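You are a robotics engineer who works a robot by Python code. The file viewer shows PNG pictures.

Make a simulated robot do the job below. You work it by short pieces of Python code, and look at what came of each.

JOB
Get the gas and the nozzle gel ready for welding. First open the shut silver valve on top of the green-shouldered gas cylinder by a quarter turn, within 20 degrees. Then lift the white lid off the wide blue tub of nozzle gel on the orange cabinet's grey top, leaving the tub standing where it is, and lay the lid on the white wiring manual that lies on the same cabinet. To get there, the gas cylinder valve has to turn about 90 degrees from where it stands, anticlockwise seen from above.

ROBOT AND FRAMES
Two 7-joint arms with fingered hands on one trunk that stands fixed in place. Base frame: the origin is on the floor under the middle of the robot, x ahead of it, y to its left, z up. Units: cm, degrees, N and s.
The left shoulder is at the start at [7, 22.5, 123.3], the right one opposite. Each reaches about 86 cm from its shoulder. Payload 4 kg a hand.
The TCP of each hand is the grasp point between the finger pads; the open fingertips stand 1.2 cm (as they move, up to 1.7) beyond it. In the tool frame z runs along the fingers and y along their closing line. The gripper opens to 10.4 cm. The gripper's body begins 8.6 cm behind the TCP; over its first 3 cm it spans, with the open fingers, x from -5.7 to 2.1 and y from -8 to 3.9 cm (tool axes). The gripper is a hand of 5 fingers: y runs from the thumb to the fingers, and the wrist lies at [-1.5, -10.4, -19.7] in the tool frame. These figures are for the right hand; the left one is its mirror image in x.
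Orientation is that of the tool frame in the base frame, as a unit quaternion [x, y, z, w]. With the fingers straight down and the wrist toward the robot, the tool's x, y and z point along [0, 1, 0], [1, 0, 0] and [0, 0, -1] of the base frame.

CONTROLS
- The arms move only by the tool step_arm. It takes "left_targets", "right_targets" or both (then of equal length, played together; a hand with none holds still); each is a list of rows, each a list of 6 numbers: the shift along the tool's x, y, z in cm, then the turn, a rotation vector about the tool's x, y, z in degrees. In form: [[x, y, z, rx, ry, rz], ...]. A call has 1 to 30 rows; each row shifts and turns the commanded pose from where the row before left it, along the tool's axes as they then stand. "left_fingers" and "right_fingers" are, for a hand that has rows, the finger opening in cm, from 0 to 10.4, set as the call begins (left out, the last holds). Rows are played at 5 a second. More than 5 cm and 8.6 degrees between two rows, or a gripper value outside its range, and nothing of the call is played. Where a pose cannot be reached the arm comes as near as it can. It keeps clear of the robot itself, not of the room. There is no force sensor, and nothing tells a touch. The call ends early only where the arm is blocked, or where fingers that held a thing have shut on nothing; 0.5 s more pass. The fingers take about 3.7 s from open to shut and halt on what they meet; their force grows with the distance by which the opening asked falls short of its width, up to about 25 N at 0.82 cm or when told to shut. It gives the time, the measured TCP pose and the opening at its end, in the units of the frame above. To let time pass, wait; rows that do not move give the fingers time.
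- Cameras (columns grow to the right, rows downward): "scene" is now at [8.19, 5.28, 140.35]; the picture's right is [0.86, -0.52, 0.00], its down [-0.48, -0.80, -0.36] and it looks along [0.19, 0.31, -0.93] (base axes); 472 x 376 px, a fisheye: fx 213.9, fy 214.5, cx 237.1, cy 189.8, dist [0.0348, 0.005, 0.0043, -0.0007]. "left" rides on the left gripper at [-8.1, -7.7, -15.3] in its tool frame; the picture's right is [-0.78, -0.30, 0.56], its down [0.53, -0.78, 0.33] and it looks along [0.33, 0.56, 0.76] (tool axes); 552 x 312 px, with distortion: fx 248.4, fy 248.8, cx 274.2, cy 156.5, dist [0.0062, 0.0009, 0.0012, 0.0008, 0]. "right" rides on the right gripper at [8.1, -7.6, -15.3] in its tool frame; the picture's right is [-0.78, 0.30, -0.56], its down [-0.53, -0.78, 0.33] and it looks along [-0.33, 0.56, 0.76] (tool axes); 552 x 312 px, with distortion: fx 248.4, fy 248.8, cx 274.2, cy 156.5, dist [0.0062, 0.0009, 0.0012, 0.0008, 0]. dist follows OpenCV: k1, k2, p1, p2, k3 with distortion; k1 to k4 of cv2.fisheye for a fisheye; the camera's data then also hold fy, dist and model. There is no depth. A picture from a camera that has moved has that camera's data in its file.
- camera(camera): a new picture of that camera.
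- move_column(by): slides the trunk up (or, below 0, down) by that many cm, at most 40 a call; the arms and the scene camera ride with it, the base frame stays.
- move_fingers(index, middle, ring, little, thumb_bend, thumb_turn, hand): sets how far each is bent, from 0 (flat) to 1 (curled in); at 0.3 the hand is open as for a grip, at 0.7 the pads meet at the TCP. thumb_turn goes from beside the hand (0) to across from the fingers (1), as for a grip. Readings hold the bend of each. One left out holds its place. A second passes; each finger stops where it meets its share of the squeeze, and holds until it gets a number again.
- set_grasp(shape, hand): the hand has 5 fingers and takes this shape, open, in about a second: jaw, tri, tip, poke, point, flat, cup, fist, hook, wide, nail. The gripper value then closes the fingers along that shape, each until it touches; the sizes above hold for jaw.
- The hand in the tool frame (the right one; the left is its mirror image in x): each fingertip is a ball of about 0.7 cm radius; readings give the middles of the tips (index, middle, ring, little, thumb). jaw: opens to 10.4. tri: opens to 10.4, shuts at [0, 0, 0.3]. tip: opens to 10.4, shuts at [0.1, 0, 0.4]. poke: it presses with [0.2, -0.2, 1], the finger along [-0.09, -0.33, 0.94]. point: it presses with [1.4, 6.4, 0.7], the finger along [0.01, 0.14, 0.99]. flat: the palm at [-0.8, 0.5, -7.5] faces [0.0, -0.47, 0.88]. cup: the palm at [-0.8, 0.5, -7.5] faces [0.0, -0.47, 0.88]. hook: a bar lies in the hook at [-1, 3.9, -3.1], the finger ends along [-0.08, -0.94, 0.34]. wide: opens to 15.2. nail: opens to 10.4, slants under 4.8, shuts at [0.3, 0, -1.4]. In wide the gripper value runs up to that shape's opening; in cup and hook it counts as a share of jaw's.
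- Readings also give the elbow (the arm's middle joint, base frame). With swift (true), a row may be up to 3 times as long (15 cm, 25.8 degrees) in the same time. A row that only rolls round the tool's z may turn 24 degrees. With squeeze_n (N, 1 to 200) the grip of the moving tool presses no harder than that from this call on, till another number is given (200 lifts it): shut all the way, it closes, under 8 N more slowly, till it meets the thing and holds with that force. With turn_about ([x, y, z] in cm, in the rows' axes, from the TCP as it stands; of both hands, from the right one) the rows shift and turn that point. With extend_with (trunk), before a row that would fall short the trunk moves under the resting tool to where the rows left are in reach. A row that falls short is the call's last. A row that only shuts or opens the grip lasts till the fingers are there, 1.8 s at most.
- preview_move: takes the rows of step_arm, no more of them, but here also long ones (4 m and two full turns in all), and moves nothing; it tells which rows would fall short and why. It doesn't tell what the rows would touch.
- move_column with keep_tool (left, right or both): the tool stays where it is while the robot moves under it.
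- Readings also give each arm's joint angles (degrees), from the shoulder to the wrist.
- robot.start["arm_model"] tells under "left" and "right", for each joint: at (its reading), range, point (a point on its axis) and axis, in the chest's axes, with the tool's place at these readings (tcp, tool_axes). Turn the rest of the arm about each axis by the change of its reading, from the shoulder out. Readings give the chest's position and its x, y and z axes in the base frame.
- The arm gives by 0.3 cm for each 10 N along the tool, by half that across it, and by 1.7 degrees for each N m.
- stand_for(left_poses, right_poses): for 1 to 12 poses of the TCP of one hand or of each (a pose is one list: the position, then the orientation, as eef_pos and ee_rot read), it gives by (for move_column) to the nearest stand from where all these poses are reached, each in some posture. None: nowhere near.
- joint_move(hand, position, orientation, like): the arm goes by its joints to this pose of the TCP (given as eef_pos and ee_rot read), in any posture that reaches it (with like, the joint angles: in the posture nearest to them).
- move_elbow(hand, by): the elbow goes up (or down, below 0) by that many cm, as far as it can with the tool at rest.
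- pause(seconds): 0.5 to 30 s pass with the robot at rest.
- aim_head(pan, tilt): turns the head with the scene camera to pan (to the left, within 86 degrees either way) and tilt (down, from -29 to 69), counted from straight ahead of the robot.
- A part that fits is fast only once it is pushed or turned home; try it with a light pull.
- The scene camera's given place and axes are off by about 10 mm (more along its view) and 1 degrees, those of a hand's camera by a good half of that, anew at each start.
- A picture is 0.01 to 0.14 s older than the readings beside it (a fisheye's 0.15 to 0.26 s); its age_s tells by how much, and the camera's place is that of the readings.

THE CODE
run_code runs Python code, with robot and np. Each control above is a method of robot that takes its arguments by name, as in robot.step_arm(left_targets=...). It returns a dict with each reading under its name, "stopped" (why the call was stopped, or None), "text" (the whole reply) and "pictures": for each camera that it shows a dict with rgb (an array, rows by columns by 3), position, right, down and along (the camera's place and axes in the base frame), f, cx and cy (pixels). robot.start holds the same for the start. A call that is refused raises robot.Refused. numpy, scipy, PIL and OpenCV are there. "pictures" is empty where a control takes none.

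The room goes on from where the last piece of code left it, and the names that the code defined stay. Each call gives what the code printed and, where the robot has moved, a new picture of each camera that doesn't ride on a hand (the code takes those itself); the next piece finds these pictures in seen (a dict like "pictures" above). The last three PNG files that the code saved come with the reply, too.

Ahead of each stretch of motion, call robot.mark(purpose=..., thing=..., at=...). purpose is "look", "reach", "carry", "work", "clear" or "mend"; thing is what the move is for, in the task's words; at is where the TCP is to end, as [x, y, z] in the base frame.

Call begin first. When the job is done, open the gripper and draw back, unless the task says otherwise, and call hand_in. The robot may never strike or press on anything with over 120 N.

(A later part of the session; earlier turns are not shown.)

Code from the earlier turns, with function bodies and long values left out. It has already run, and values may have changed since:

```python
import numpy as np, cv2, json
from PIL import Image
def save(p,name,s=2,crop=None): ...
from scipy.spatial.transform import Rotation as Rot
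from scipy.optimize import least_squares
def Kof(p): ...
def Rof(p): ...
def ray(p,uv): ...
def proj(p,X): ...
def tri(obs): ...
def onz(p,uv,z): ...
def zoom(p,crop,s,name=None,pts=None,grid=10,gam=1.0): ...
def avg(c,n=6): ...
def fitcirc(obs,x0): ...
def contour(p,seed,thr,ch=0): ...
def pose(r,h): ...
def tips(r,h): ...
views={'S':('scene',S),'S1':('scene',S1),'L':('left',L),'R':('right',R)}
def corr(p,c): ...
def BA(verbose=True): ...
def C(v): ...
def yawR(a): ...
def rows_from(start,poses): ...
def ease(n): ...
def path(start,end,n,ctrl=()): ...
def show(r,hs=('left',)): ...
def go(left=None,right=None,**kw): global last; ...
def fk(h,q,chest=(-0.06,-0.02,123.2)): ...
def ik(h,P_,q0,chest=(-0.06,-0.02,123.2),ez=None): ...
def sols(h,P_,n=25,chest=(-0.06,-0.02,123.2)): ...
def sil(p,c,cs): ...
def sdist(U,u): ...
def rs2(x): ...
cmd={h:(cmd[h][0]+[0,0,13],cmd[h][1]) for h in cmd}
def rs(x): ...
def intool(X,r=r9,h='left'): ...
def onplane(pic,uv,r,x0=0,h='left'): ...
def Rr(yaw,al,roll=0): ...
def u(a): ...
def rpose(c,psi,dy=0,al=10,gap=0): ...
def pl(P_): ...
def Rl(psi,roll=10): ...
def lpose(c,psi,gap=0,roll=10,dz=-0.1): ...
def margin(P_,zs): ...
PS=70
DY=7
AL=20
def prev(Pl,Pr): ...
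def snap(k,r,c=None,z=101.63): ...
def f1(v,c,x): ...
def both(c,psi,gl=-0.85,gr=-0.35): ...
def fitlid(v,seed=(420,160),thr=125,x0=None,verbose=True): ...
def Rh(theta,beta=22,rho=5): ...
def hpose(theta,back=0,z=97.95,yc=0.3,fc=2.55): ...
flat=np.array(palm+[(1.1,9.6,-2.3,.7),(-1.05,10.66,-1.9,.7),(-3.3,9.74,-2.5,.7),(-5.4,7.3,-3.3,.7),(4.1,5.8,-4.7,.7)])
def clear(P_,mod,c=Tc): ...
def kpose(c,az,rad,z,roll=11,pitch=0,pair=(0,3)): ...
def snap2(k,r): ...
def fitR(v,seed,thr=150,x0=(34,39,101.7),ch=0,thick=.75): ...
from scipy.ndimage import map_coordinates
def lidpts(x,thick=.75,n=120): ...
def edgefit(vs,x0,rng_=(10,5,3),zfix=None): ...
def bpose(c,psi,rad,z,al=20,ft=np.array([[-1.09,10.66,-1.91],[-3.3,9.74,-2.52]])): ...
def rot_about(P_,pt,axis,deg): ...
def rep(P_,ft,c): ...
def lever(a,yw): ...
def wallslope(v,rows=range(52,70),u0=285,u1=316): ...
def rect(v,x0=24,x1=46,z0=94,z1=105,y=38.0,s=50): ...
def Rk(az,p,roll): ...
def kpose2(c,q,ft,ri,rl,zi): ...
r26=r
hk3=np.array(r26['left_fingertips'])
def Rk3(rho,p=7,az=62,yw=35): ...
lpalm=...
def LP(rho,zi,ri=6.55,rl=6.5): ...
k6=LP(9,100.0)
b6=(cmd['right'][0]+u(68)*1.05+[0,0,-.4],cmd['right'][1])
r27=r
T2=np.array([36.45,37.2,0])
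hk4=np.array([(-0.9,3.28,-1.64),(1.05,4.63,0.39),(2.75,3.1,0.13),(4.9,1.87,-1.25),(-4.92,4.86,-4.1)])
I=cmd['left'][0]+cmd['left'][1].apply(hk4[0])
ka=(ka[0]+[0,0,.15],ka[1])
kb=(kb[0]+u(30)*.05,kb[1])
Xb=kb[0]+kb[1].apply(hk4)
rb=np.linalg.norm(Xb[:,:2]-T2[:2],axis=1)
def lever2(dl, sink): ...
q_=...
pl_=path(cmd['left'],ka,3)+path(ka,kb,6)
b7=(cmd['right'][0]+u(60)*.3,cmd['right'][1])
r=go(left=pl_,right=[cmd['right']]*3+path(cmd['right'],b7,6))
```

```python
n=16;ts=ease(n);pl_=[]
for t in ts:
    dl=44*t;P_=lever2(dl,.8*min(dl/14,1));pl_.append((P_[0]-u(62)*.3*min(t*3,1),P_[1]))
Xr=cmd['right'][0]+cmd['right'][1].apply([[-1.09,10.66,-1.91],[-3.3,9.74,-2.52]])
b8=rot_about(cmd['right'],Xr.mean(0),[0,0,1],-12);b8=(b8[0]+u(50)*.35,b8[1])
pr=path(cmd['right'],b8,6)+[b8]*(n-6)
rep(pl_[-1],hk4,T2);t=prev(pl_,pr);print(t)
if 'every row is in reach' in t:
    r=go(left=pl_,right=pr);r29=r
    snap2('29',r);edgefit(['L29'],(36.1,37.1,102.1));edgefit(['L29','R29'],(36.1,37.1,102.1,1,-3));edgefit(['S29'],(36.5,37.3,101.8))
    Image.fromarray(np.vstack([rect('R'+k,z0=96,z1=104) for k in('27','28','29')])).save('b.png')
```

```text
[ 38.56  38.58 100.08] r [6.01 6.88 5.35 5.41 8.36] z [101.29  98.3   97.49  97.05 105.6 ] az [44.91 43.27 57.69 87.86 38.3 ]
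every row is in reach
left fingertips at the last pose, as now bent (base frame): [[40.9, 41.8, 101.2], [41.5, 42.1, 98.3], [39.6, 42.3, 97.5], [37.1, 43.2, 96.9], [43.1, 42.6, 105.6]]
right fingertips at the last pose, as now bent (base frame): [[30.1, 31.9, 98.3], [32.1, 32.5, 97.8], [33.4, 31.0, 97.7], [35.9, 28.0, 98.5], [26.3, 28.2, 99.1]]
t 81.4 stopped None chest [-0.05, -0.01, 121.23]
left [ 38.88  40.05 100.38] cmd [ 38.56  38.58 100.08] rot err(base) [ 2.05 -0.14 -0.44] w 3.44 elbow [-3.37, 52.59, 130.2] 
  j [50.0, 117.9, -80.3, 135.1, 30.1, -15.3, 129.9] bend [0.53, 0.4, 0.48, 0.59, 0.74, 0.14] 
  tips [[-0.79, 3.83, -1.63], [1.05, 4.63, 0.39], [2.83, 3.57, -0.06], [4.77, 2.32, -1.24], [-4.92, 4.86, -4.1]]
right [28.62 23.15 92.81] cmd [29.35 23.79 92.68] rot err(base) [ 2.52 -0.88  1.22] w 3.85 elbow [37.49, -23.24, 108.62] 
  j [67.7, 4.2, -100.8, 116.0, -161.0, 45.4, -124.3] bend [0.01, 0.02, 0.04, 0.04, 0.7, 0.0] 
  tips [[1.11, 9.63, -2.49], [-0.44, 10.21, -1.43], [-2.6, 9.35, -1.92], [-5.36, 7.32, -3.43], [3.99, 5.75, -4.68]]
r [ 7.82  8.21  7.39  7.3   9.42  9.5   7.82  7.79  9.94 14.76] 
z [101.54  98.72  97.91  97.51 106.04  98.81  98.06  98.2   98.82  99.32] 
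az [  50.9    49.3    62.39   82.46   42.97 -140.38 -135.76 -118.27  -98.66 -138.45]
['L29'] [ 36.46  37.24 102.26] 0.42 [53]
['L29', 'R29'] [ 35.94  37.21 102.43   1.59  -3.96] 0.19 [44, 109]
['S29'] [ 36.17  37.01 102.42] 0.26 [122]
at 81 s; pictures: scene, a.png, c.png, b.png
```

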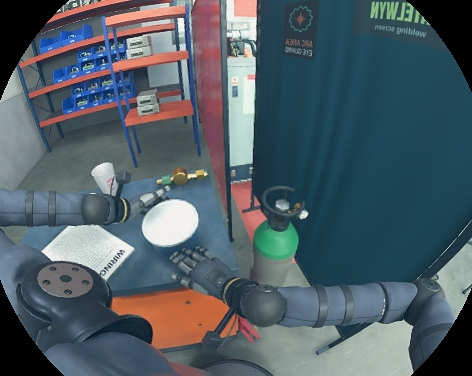

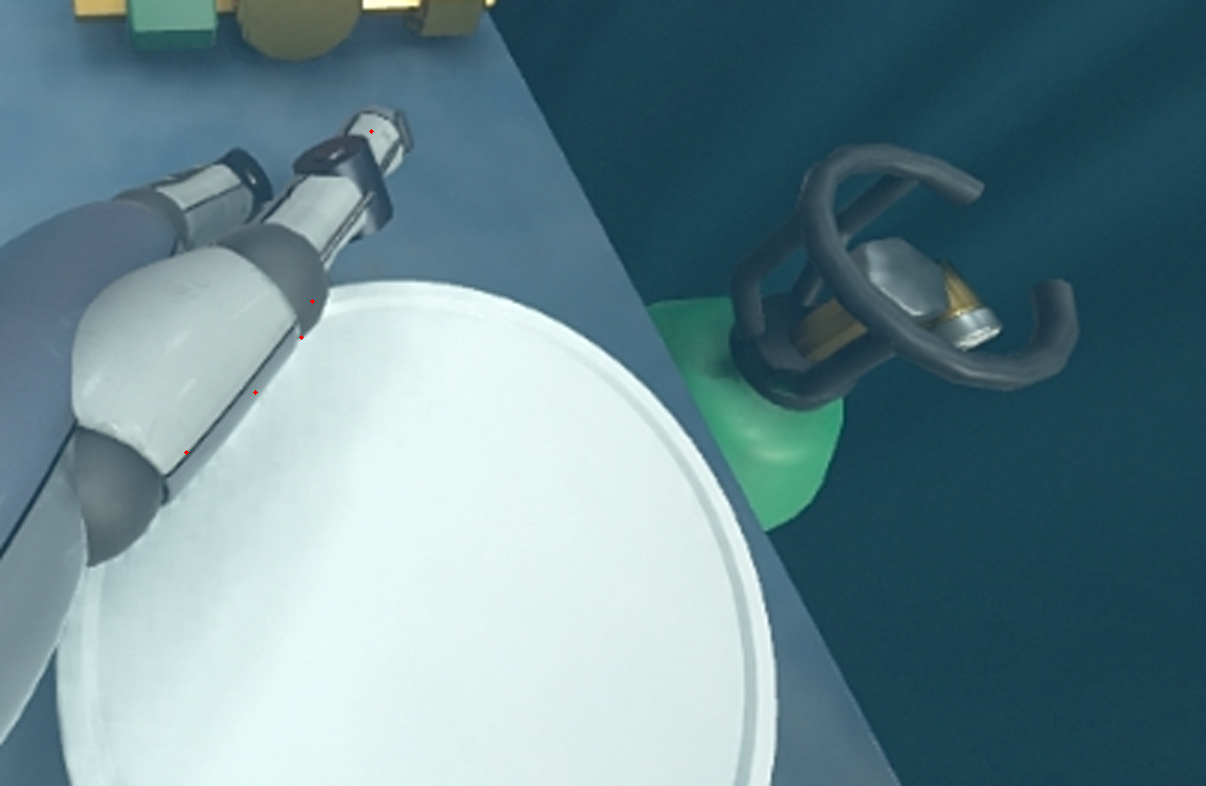

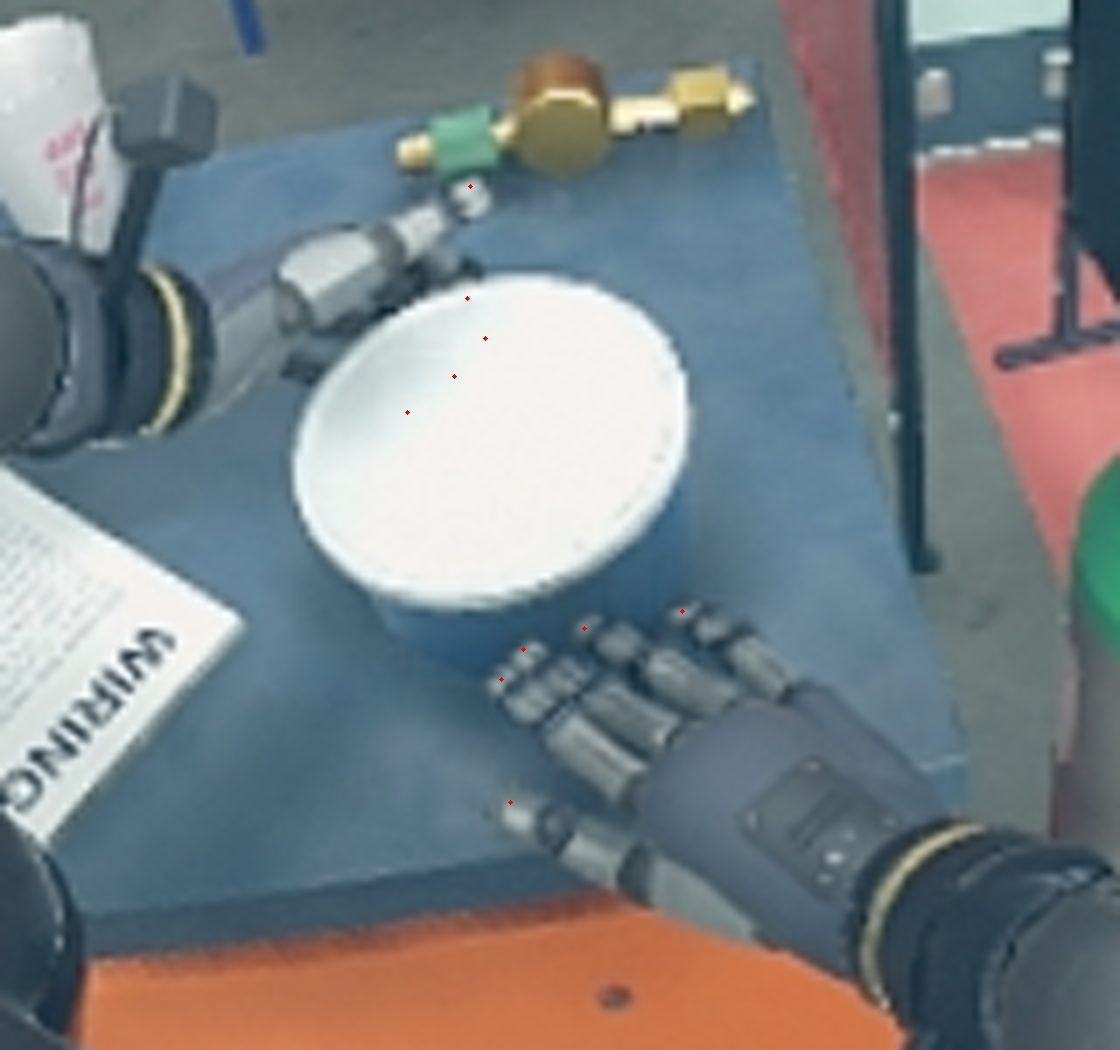

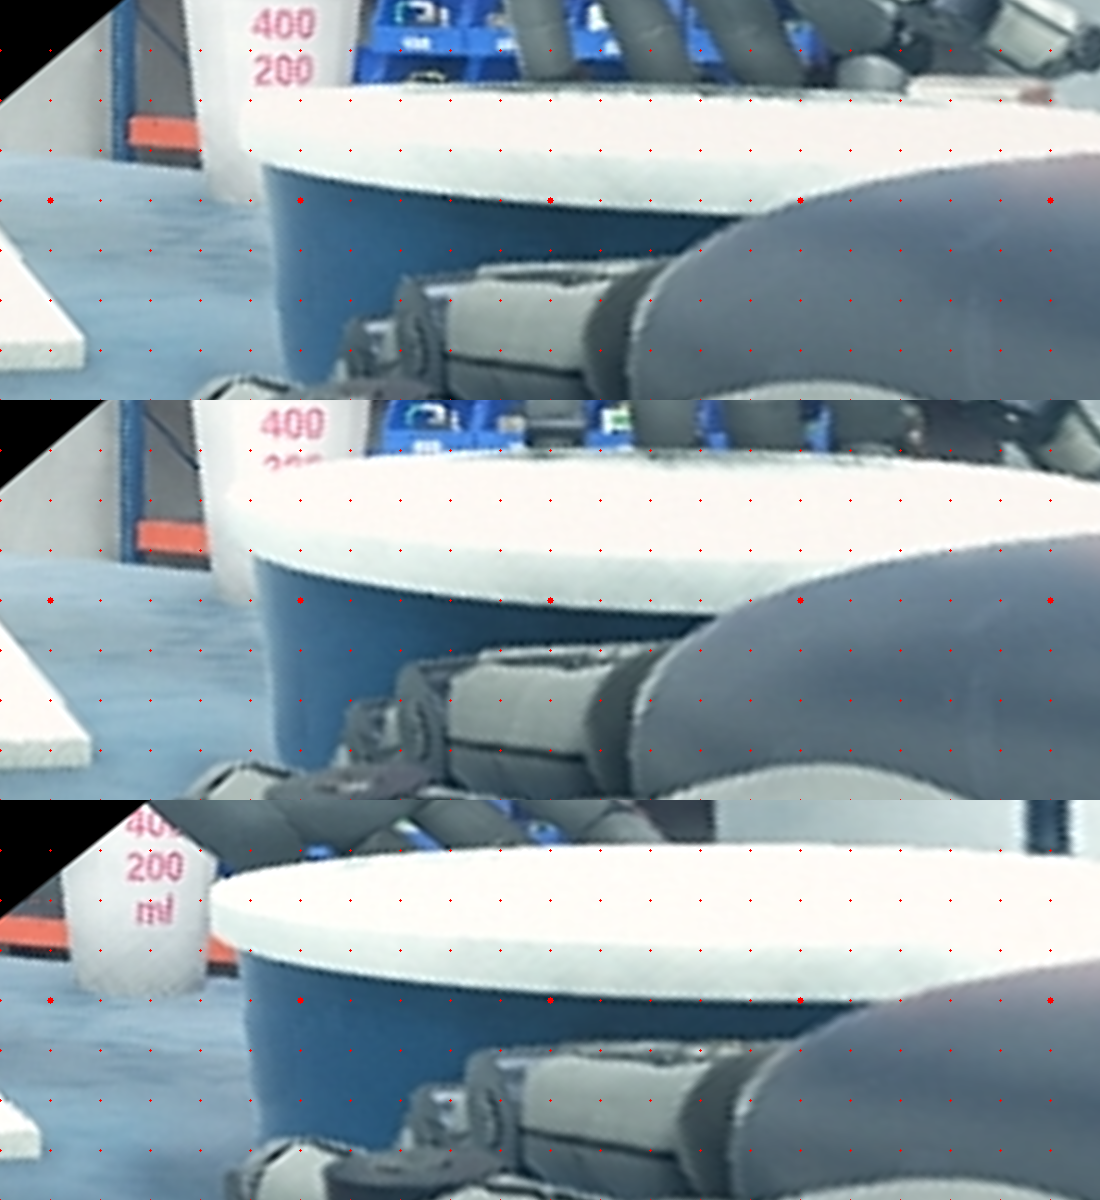

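```python
views['R29']=('right',avg('right',4));views['S29']=('scene',avg('scene',4));views['L29']=('left',avg('left',2))
def wall2(v,c):
    p=C(v);o=p['position'];d=c[:2]-o[:2];D=np.linalg.norm(d);a=np.degrees(np.arctan2(d[1],d[0])+np.arcsin(7/D));n=u(a+90)
    zs=np.arange(97.9,100.5,.1);rs_=np.arange(6.0,8.2,.02);im=p['rgb'][:,:,1].astype(float);out=[];pic=[]
    for z in zs:
        U=proj(p,np.r_[c[:2],z]+rs_[:,None]*n);pic.append(map_coordinates(im,U[:,::-1].T,order=3))
    pic=np.array(pic);g=np.gradient(pic,axis=1)
    best=max(np.arange(0,14,.1),key=lambda s:(np.mean([np.interp(rs_+np.tan(np.radians(s))*(z-99.2),rs_,g_) for z,g_ in zip(zs,g)],0)**2).sum())
    print(v,'normal az',round(a+90),'slope',round(best,1))
for v,c in(('R22',(35.9,37.6)),('R23',(35.75,37.5)),('R24',(35.75,37.5)),('R26',(36.2,37.1)),('R27',(36.5,37.2)),('R28',(36.2,37.1)),('R29',(36.2,37.2))): wall2(v,np.array(c))
x29=edgefit(['L29','R29'],(36.0,37.2,102.4,1.5,-4),rng_=(5,3))
zoom(C('R29'),(250,0,450,170),6,'a.png',gam=1.2,grid=0)
Image.fromarray(np.hstack([zoom(C('S'+k),(135,195,210,265),9,gam=.75) for k in('27','29')])).save('b.png')
```

```text
R22 normal az 168 slope 8.0
R23 normal az 168 slope 9.1
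R24 normal az 168 slope 11.3
R26 normal az 167 slope 5.2
R27 normal az 166 slope 7.6
R28 normal az 167 slope 9.1
R29 normal az 158 slope 1.9
['L29', 'R29'] [ 35.93  37.21 102.43   1.58  -3.99] 0.19 [44, 108]
at 81 s; pictures: a.png, b.png
```

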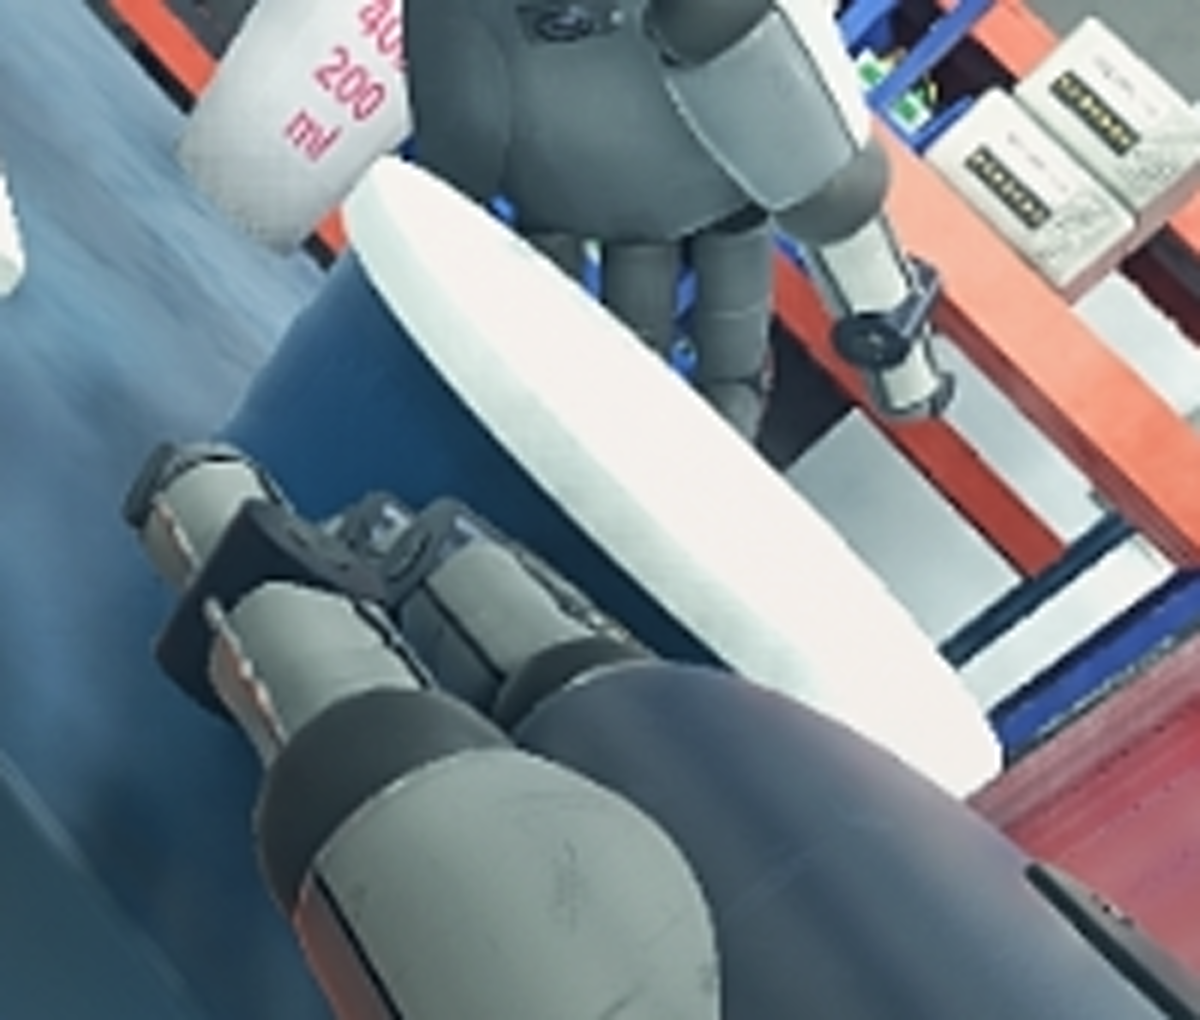

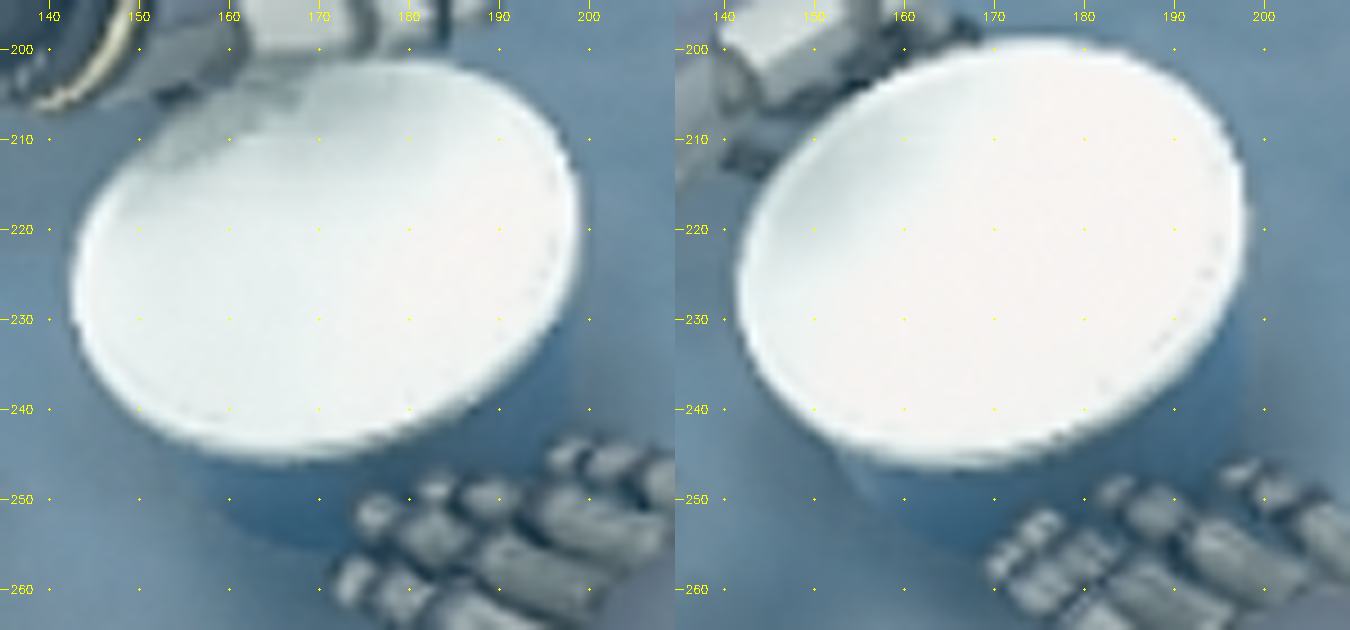

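```python
def enh(v,crop,s,lo,hi,ch=None):
    im=views[v][1]['rgb'][crop[1]:crop[3],crop[0]:crop[2]].astype(float)
    im=np.clip((im-lo)/(np.array(hi)-lo),0,1)*255
    return cv2.resize(im.astype(np.uint8),None,fx=s,fy=s,interpolation=cv2.INTER_CUBIC)
def draw(im,v,X,crop,s,col,off=(0,0)):
    for q in proj(C(v),X)+off: cv2.circle(im,(int((q[0]-crop[0]+.5)*s),int((q[1]-crop[1]+.5)*s)),2,col,-1)
a=np.radians(np.arange(150,350,10));ring=np.c_[np.cos(a),np.sin(a),0*a]*6.63
crop=(140,220,210,265);out=[]
for v,x in(('S26',np.array([36.15,37.1,101.76,0,0])),('S29',x29-[0,0,0,-.4,-.6])):
    im=enh(v,crop,16,np.array([15,40,60]),(110,140,170))
    q=Rot.from_rotvec(np.radians([x[3],x[4],0]))
    draw(im,v,q.apply(ring-[0,0,7.0])+x[:3],crop,16,(255,0,0));draw(im,v,lidpts(x)[120::4],crop,16,(255,0,255))
    if v=='S29': draw(im,v,ring+[36.05,37.25,94.76],crop,16,(0,255,0))
    out.append(im)
Image.fromarray(np.vstack(out)).save('a.png')
Image.fromarray(np.hstack([np.clip((rect('R'+k,x0=27,x1=32,z0=95,z1=104,y=39.5,s=90).astype(float)-[20,50,70])*2,0,255).astype(np.uint8) for k in('27','28','29')])).save('b.png')
```

```text
at 81 s; pictures: a.png, b.png
```

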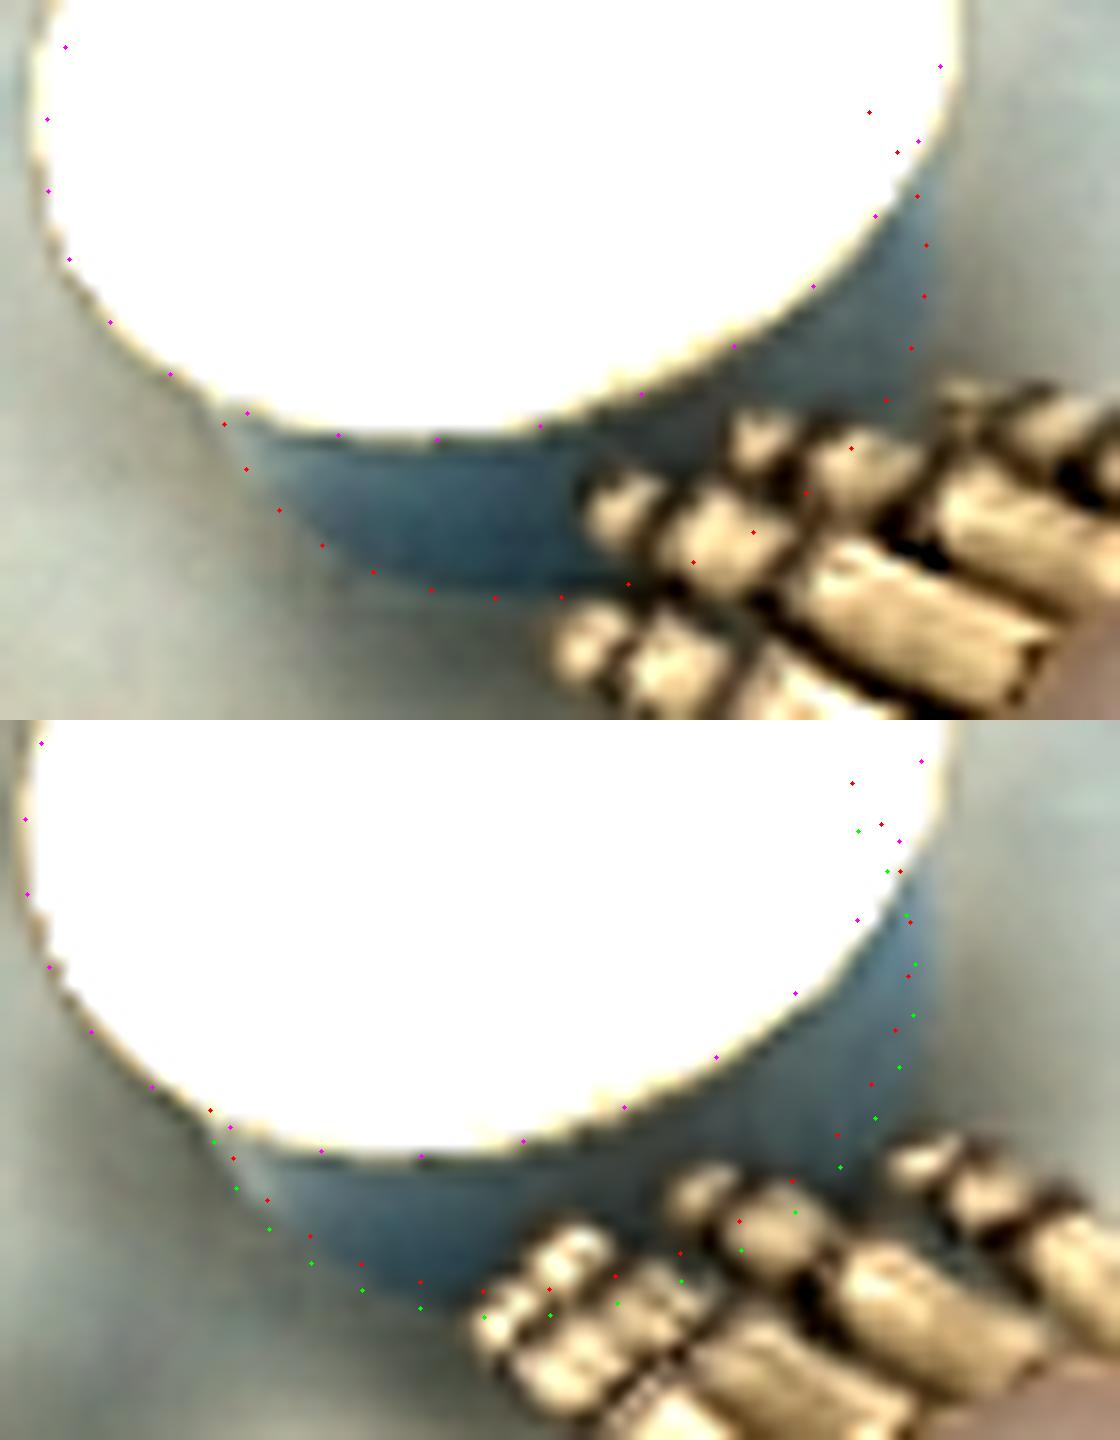

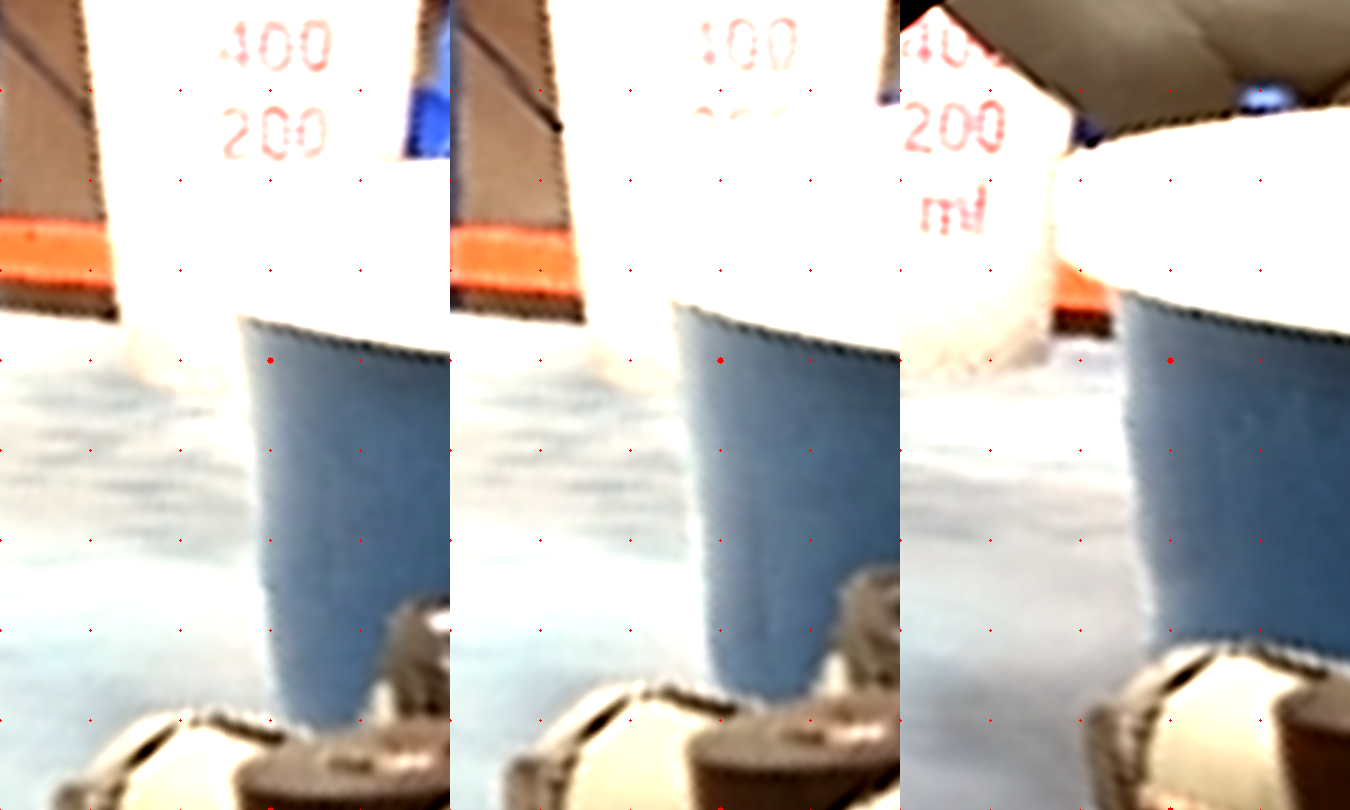

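```python
X=cmd['left'][0]+cmd['left'][1].apply(hk4)
kc=rot_about(cmd['left'],X[2],u(146),4);kc=(kc[0]-[0,0,1.2]+u(60)*.25,kc[1]);rep(cmd['left'],hk4,T2);rep(kc,hk4,T2)
r=go(left=path(cmd['left'],kc,7));r30=r
snap2('30',r)
views['R30']=('right',avg('right',4));views['S30']=('scene',avg('scene',4))
x30=edgefit(['L30','R30'],(36.2,37.3,102,0,-1))
Image.fromarray(np.vstack([rect('R'+k,z0=96,z1=104) for k in('29','30')])).save('b.png')
Image.fromarray(np.vstack([enh('S'+k,crop,14,np.array([15,40,60]),(110,140,170)) for k in('29','30')])).save('c.png')
```

```text
[ 38.56  38.58 100.08] r [6.01 6.88 5.35 5.41 8.36] z [101.29  98.3   97.49  97.05 105.6 ] az [44.91 43.27 57.69 87.86 38.3 ]
[38.79 38.95 99.09] r [6.51 7.17 5.6  5.61 9.13] z [100.05  97.    96.29  95.91 104.2 ] az [45.93 43.94 57.79 86.82 39.95]
t 83.3 stopped None chest [-0.18, -0.02, 121.34]
left [38.94 40.34 99.44] cmd [38.79 38.95 99.09] rot err(base) [ 2.33 -0.41 -0.05] w 3.44 elbow [-2.24, 52.82, 130.98] 
  j [45.1, 117.0, -77.4, 132.6, 34.5, -12.2, 129.1] bend [0.57, 0.4, 0.49, 0.6, 0.74, 0.14] 
  tips [[-0.83, 3.53, -1.63], [1.05, 4.63, 0.39], [2.62, 3.49, -0.04], [4.61, 2.18, -1.18], [-4.92, 4.86, -4.1]]
r [ 7.86  8.36  7.41  7.22 10.    9.43  7.76  7.76  9.92 14.7 ] 
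z [100.43  97.51  96.9   96.5  104.74  98.81  98.06  98.17  98.84  99.33] 
az [  52.25   50.41   62.33   82.84   44.69 -140.37 -135.65 -117.48  -98.48 -138.54]
['L30', 'R30'] [ 35.72  37.3  102.42   1.11  -4.42] 0.35 [45, 105]
at 83 s; pictures: scene, a.png, b.png, c.png
```

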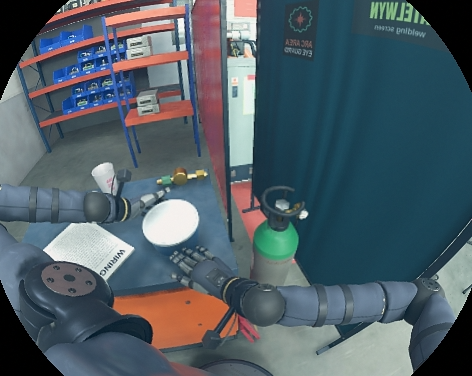

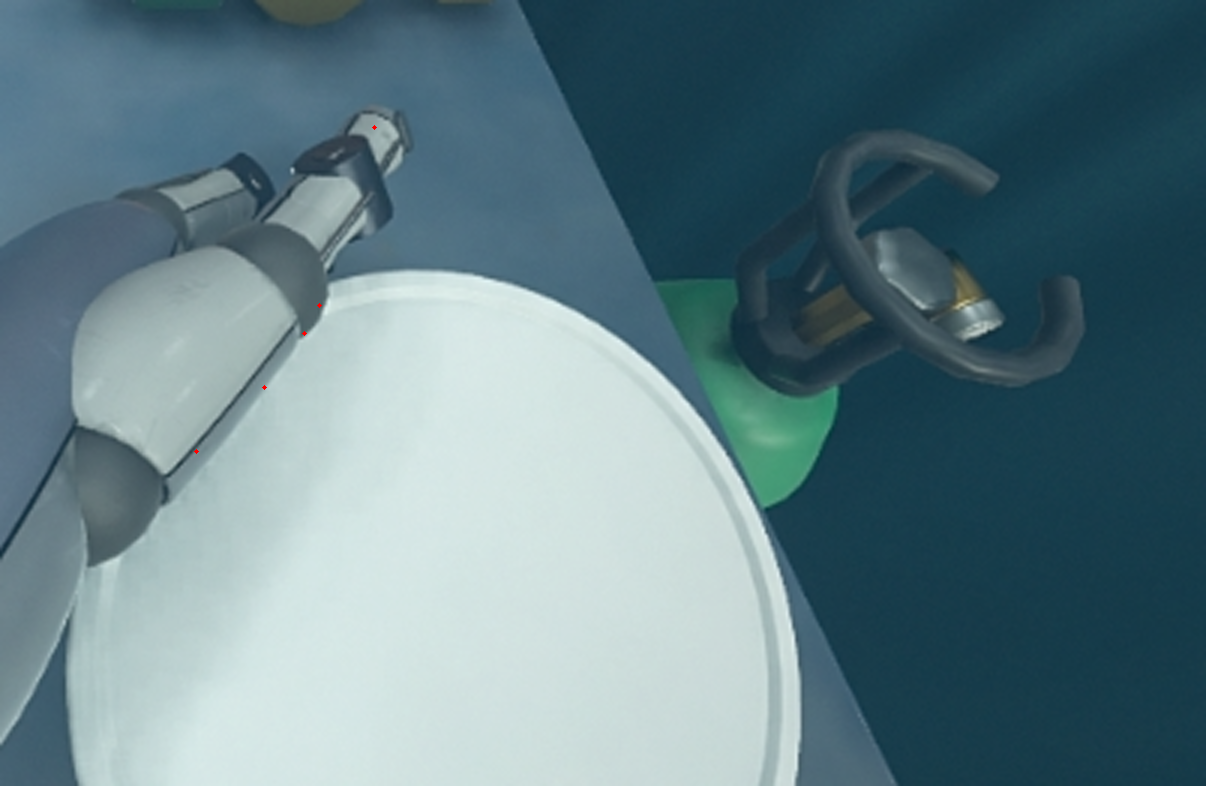

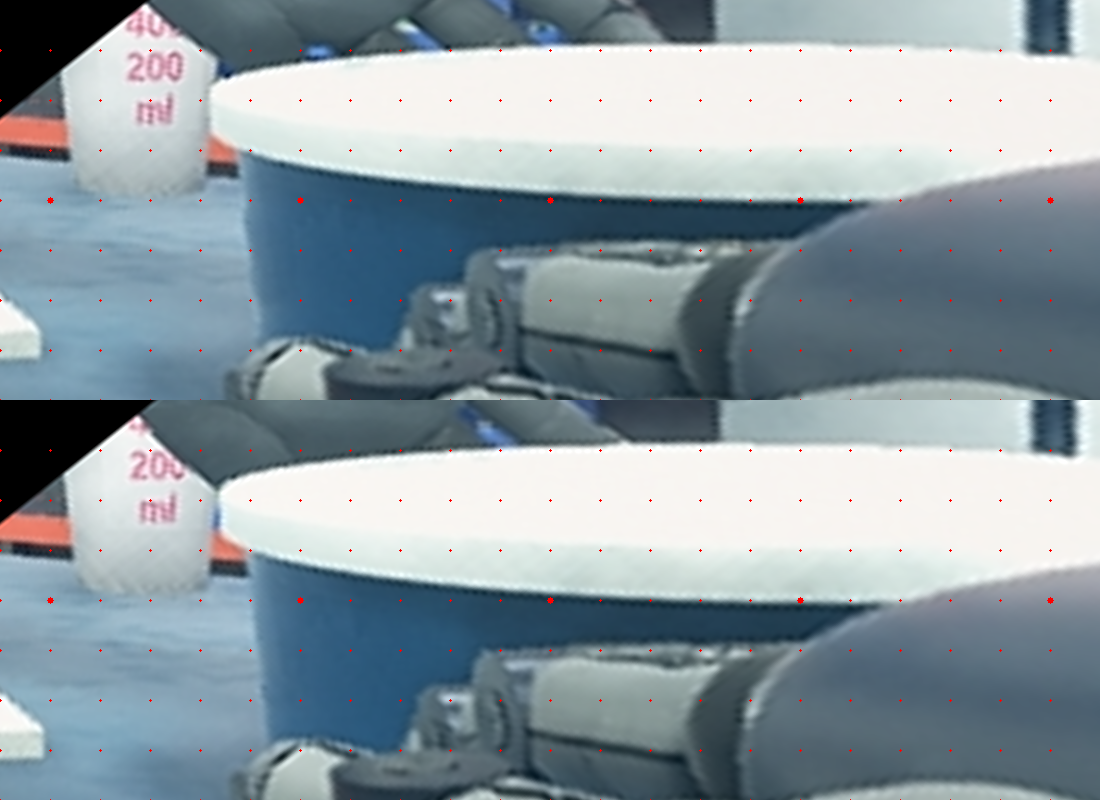

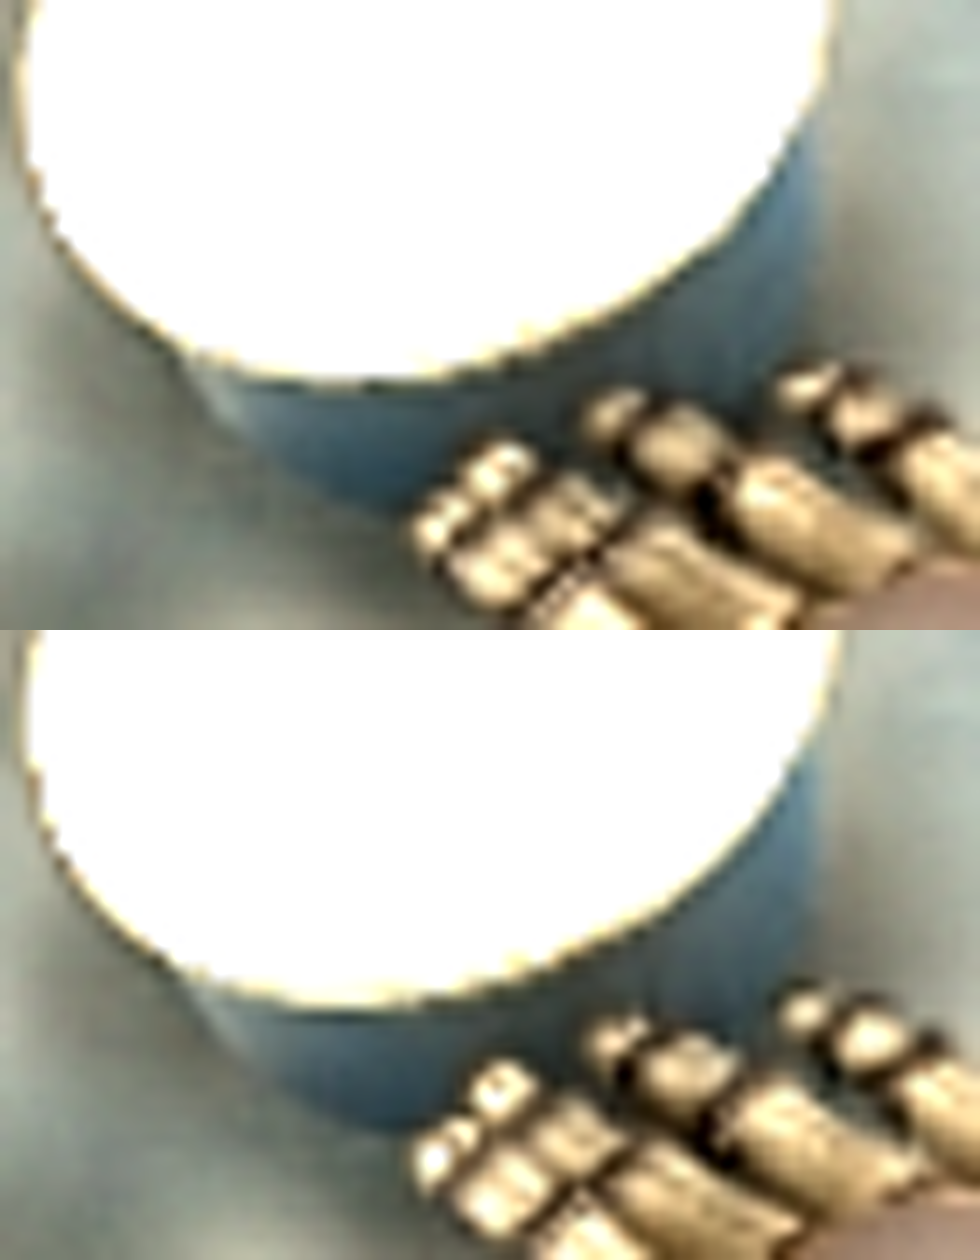

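```python
Lp=np.array([35.95,37.25,101.55]);Tc=Lp*[1,1,0]
def both(c,psi,gl,gr,dz=0.7): return lpose(c,psi,gl,dz=dz),rpose(c,psi,DY,AL,gr)
hov=lpose(Lp,PS,2.2,dz=4.7);rp=both(Lp,PS,0,1.3)[1]
l0=(cmd['left'][0]+u(62)*3.0,cmd['left'][1]);b0=(cmd['right'][0]-u(62)*2.6,cmd['right'][1])
pl_=path(cmd['left'],l0,4)+path(l0,hov,13,[l0[0]+u(65)*3+[0,0,6]]);pr=path(cmd['right'],b0,4)+path(b0,rp,13,[b0[0]-u(65)*.7+[0,0,1.5]])
lmod=np.r_[np.c_[hk4,[.7]*5],lpalm]
print(np.array([clear((P_[0]-[0,0,.6],P_[1]),lmod,Tc).min(0)+[.6,0,0] for P_ in pl_]).T);print(np.array([clear(P_,flat,Tc).min(0) for P_ in pr]).T)
print(np.linalg.norm(np.array(rows_from(cmd['left'],pl_))[:,3:],axis=1).max())
E=np.array([18,52.3,96.2])
seq=[both(Lp,PS,-.8,-.3),both(Lp+[0,0,4],PS,-.8,-.3)]+[both(np.r_[Lp[:2]+(E-Lp)[:2]*t,105.3],PS+(95-PS)*t,-.8,-.3,0) for t in np.linspace(0,1,8)[1:]]+[both(E+[0,0,z],95,-.8,-.3,0) for z in(6,3,0)]
print(prev(pl_+[s[0] for s in seq],pr+[s[1] for s in seq]))
```

```text
[[ 0.36  0.36  0.36  0.36  0.73  1.62  2.9   4.12  5.29  6.35  7.26  8.07  8.8   9.44  9.98 10.29 10.41]
 [-0.7  -0.7   0.32  0.74  1.04  1.74  2.55  3.19  3.75  4.22  4.65  5.1   5.34  5.46  5.49  5.46  5.43]
 [ 0.9   0.98  1.51  1.83  1.73  1.72  2.06  2.5   3.07  3.51  3.9   4.31  4.53  4.64  4.68  4.65  4.63]]
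[[ 2.56  2.56  2.56  2.56  2.64  2.83  3.11  3.41  3.71  4.01  4.33  4.65  4.98  5.32  5.66  5.9   6.  ]
 [-0.7  -0.7   0.18  0.56  0.6   0.68  0.8   0.92  1.04  1.15  1.27  1.39  1.52  1.66  1.81  1.92  1.97]
 [ 1.99  1.99  2.08  2.2   2.15  2.01  1.81  1.58  1.37  1.17  1.02  0.92  0.9   0.96  1.1   1.21  1.26]]
7.123636539736097
every row is in reach
left fingertips at the last pose, as now bent (base frame): [[21.0, 59.2, 98.2], [22.0, 60.8, 95.9], [20.6, 62.2, 96.1], [19.3, 64.3, 96.9], [22.7, 55.7, 101.4]]
right fingertips at the last pose, as now bent (base frame): [[16.8, 42.5, 96.4], [18.0, 43.6, 95.7], [20.5, 43.1, 95.8], [23.6, 41.4, 96.6], [14.9, 37.5, 97.2]]
at 83 s; pictures: scene
```

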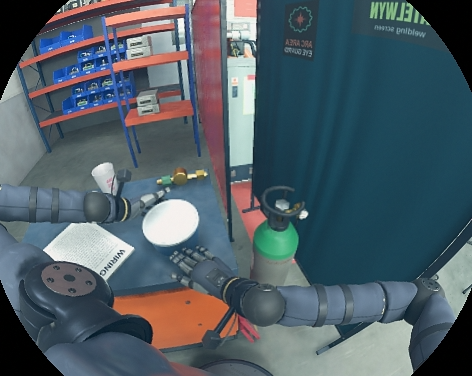

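```python
robot.mark(purpose="reach",thing="white lid of the nozzle gel tub",at=both(Lp,PS,-.8,-.3)[0][0].round(1).tolist())
l0=(cmd['left'][0]+u(62)*3.0+[0,0,.3],cmd['left'][1])
pl_=path(cmd['left'],l0,4)+path(l0,hov,13,[l0[0]+u(65)*3+[0,0,6]])
r=go(left=pl_,right=pr)
if not r['stopped']:
    r=robot.set_grasp(shape='tip',hand='left')
    lp=both(Lp,PS,1.2,0)[0]
    r=go(left=path(cmd['left'],lp,8),left_fingers=6.1)
    r=robot.move_fingers(little=0.96,hand='left');show(r,('left','right'))
r31=r;snap('31',r,z=102.43);x31=edgefit(['L31','R31'],(35.95,37.25,102.4,1.6,-3.6));edgefit(['R31'],x31,rng_=(4,3));edgefit(['L31'],x31,rng_=(4,3))
```

```text
t 87.2 stopped None chest [0.07, -0.01, 121.25]
left [ 39.43  46.7  106.49] cmd [ 39.32  46.52 106.57] rot err(base) [-0.24  0.32 -0.21] w 3.53 elbow [8.51, 45.66, 144.52] 
  j [0.0, 137.4, -40.6, 108.2, 11.3, 37.0, 103.7] bend [0.59, 0.4, 0.53, 0.7, 0.74, 0.14] 
  tips [[-0.81, 3.34, -1.72], [1.05, 4.63, 0.39], [2.72, 3.13, -0.06], [4.65, 1.1, -1.41], [-4.92, 4.86, -4.1]]
right [29.31 19.08 96.27] cmd [29.45 19.24 96.12] rot err(base) [ 0.07  0.1  -0.16] w 3.85 elbow [38.47, -26.06, 112.12] 
  j [74.1, 10.0, -98.5, 123.8, -153.1, 48.3, -124.3] bend [0.01, 0.0, 0.0, 0.04, 0.7, 0.0] 
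  tips [[1.11, 9.63, -2.49], [-1.15, 10.5, -1.78], [-3.26, 9.76, -2.45], [-5.36, 7.32, -3.43], [3.99, 5.75, -4.68]]
t 90.0 stopped None chest [0.04, -0.03, 121.25]
left [ 39.    45.87 102.7 ] cmd [ 38.98  45.58 102.57] rot err(base) [-0.08  0.29 -0.22] w 6.27 elbow [9.2, 47.55, 143.0] 
  j [-1.6, 133.0, -40.7, 110.7, 10.8, 30.9, 101.1] bend [0.46, 0.93, 0.95, 0.96, 0.46, 1.0] 
  tips [[0.0, 3.66, 0.41], [0.88, -0.43, -4.69], [2.52, -0.71, -5.52], [3.61, -0.78, -6.17], [-0.03, -3.86, 0.26]]
t 90.9 stopped None chest [0.04, -0.03, 121.25]
left [ 39.01  45.86 102.71] cmd [ 38.98  45.58 102.57] rot err(base) [-0.08  0.29 -0.22] w 6.13 elbow [9.06, 47.63, 142.74] 
  j [-1.6, 133.0, -40.7, 110.7, 10.8, 30.9, 101.1] bend [0.46, 0.93, 0.95, 0.96, 0.45, 1.0] 
  tips [[0.0, 3.66, 0.41], [0.88, -0.43, -4.69], [2.52, -0.71, -5.52], [3.53, -1.24, -6.0], [-0.03, -3.86, 0.26]]
right [29.27 19.06 96.26] cmd [29.45 19.24 96.12] rot err(base) [ 0.07  0.1  -0.16] w 3.85 elbow [38.47, -26.06, 112.12] 
  j [74.1, 10.0, -98.5, 123.8, -153.1, 48.3, -124.2] bend [0.01, 0.0, 0.0, 0.04, 0.7, 0.0] 
  tips [[1.11, 9.63, -2.49], [-1.15, 10.5, -1.78], [-3.26, 9.76, -2.45], [-5.36, 7.32, -3.43], [3.99, 5.75, -4.68]]
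tips [[ 42.42  44.53 102.29]
 [ 35.36  47.12 102.48]
 [ 30.07  27.29 101.9 ]
 [ 32.51  27.81 101.53]
 [ 34.35  26.42 101.9 ]] radial [ 9.74  9.89 11.57 10.05 10.94]
['L31', 'R31'] [ 36.6   36.55 102.25   1.78  -3.55] 0.25 [122, 91]
['R31'] [ 36.37  35.7  102.43   1.48  -3.53] 0.25 [91]
['L31'] [ 36.61  36.57 102.21   1.24  -3.17] 0.02 [122]
at 91 s; pictures: scene, a.png, b.png, c.png
```

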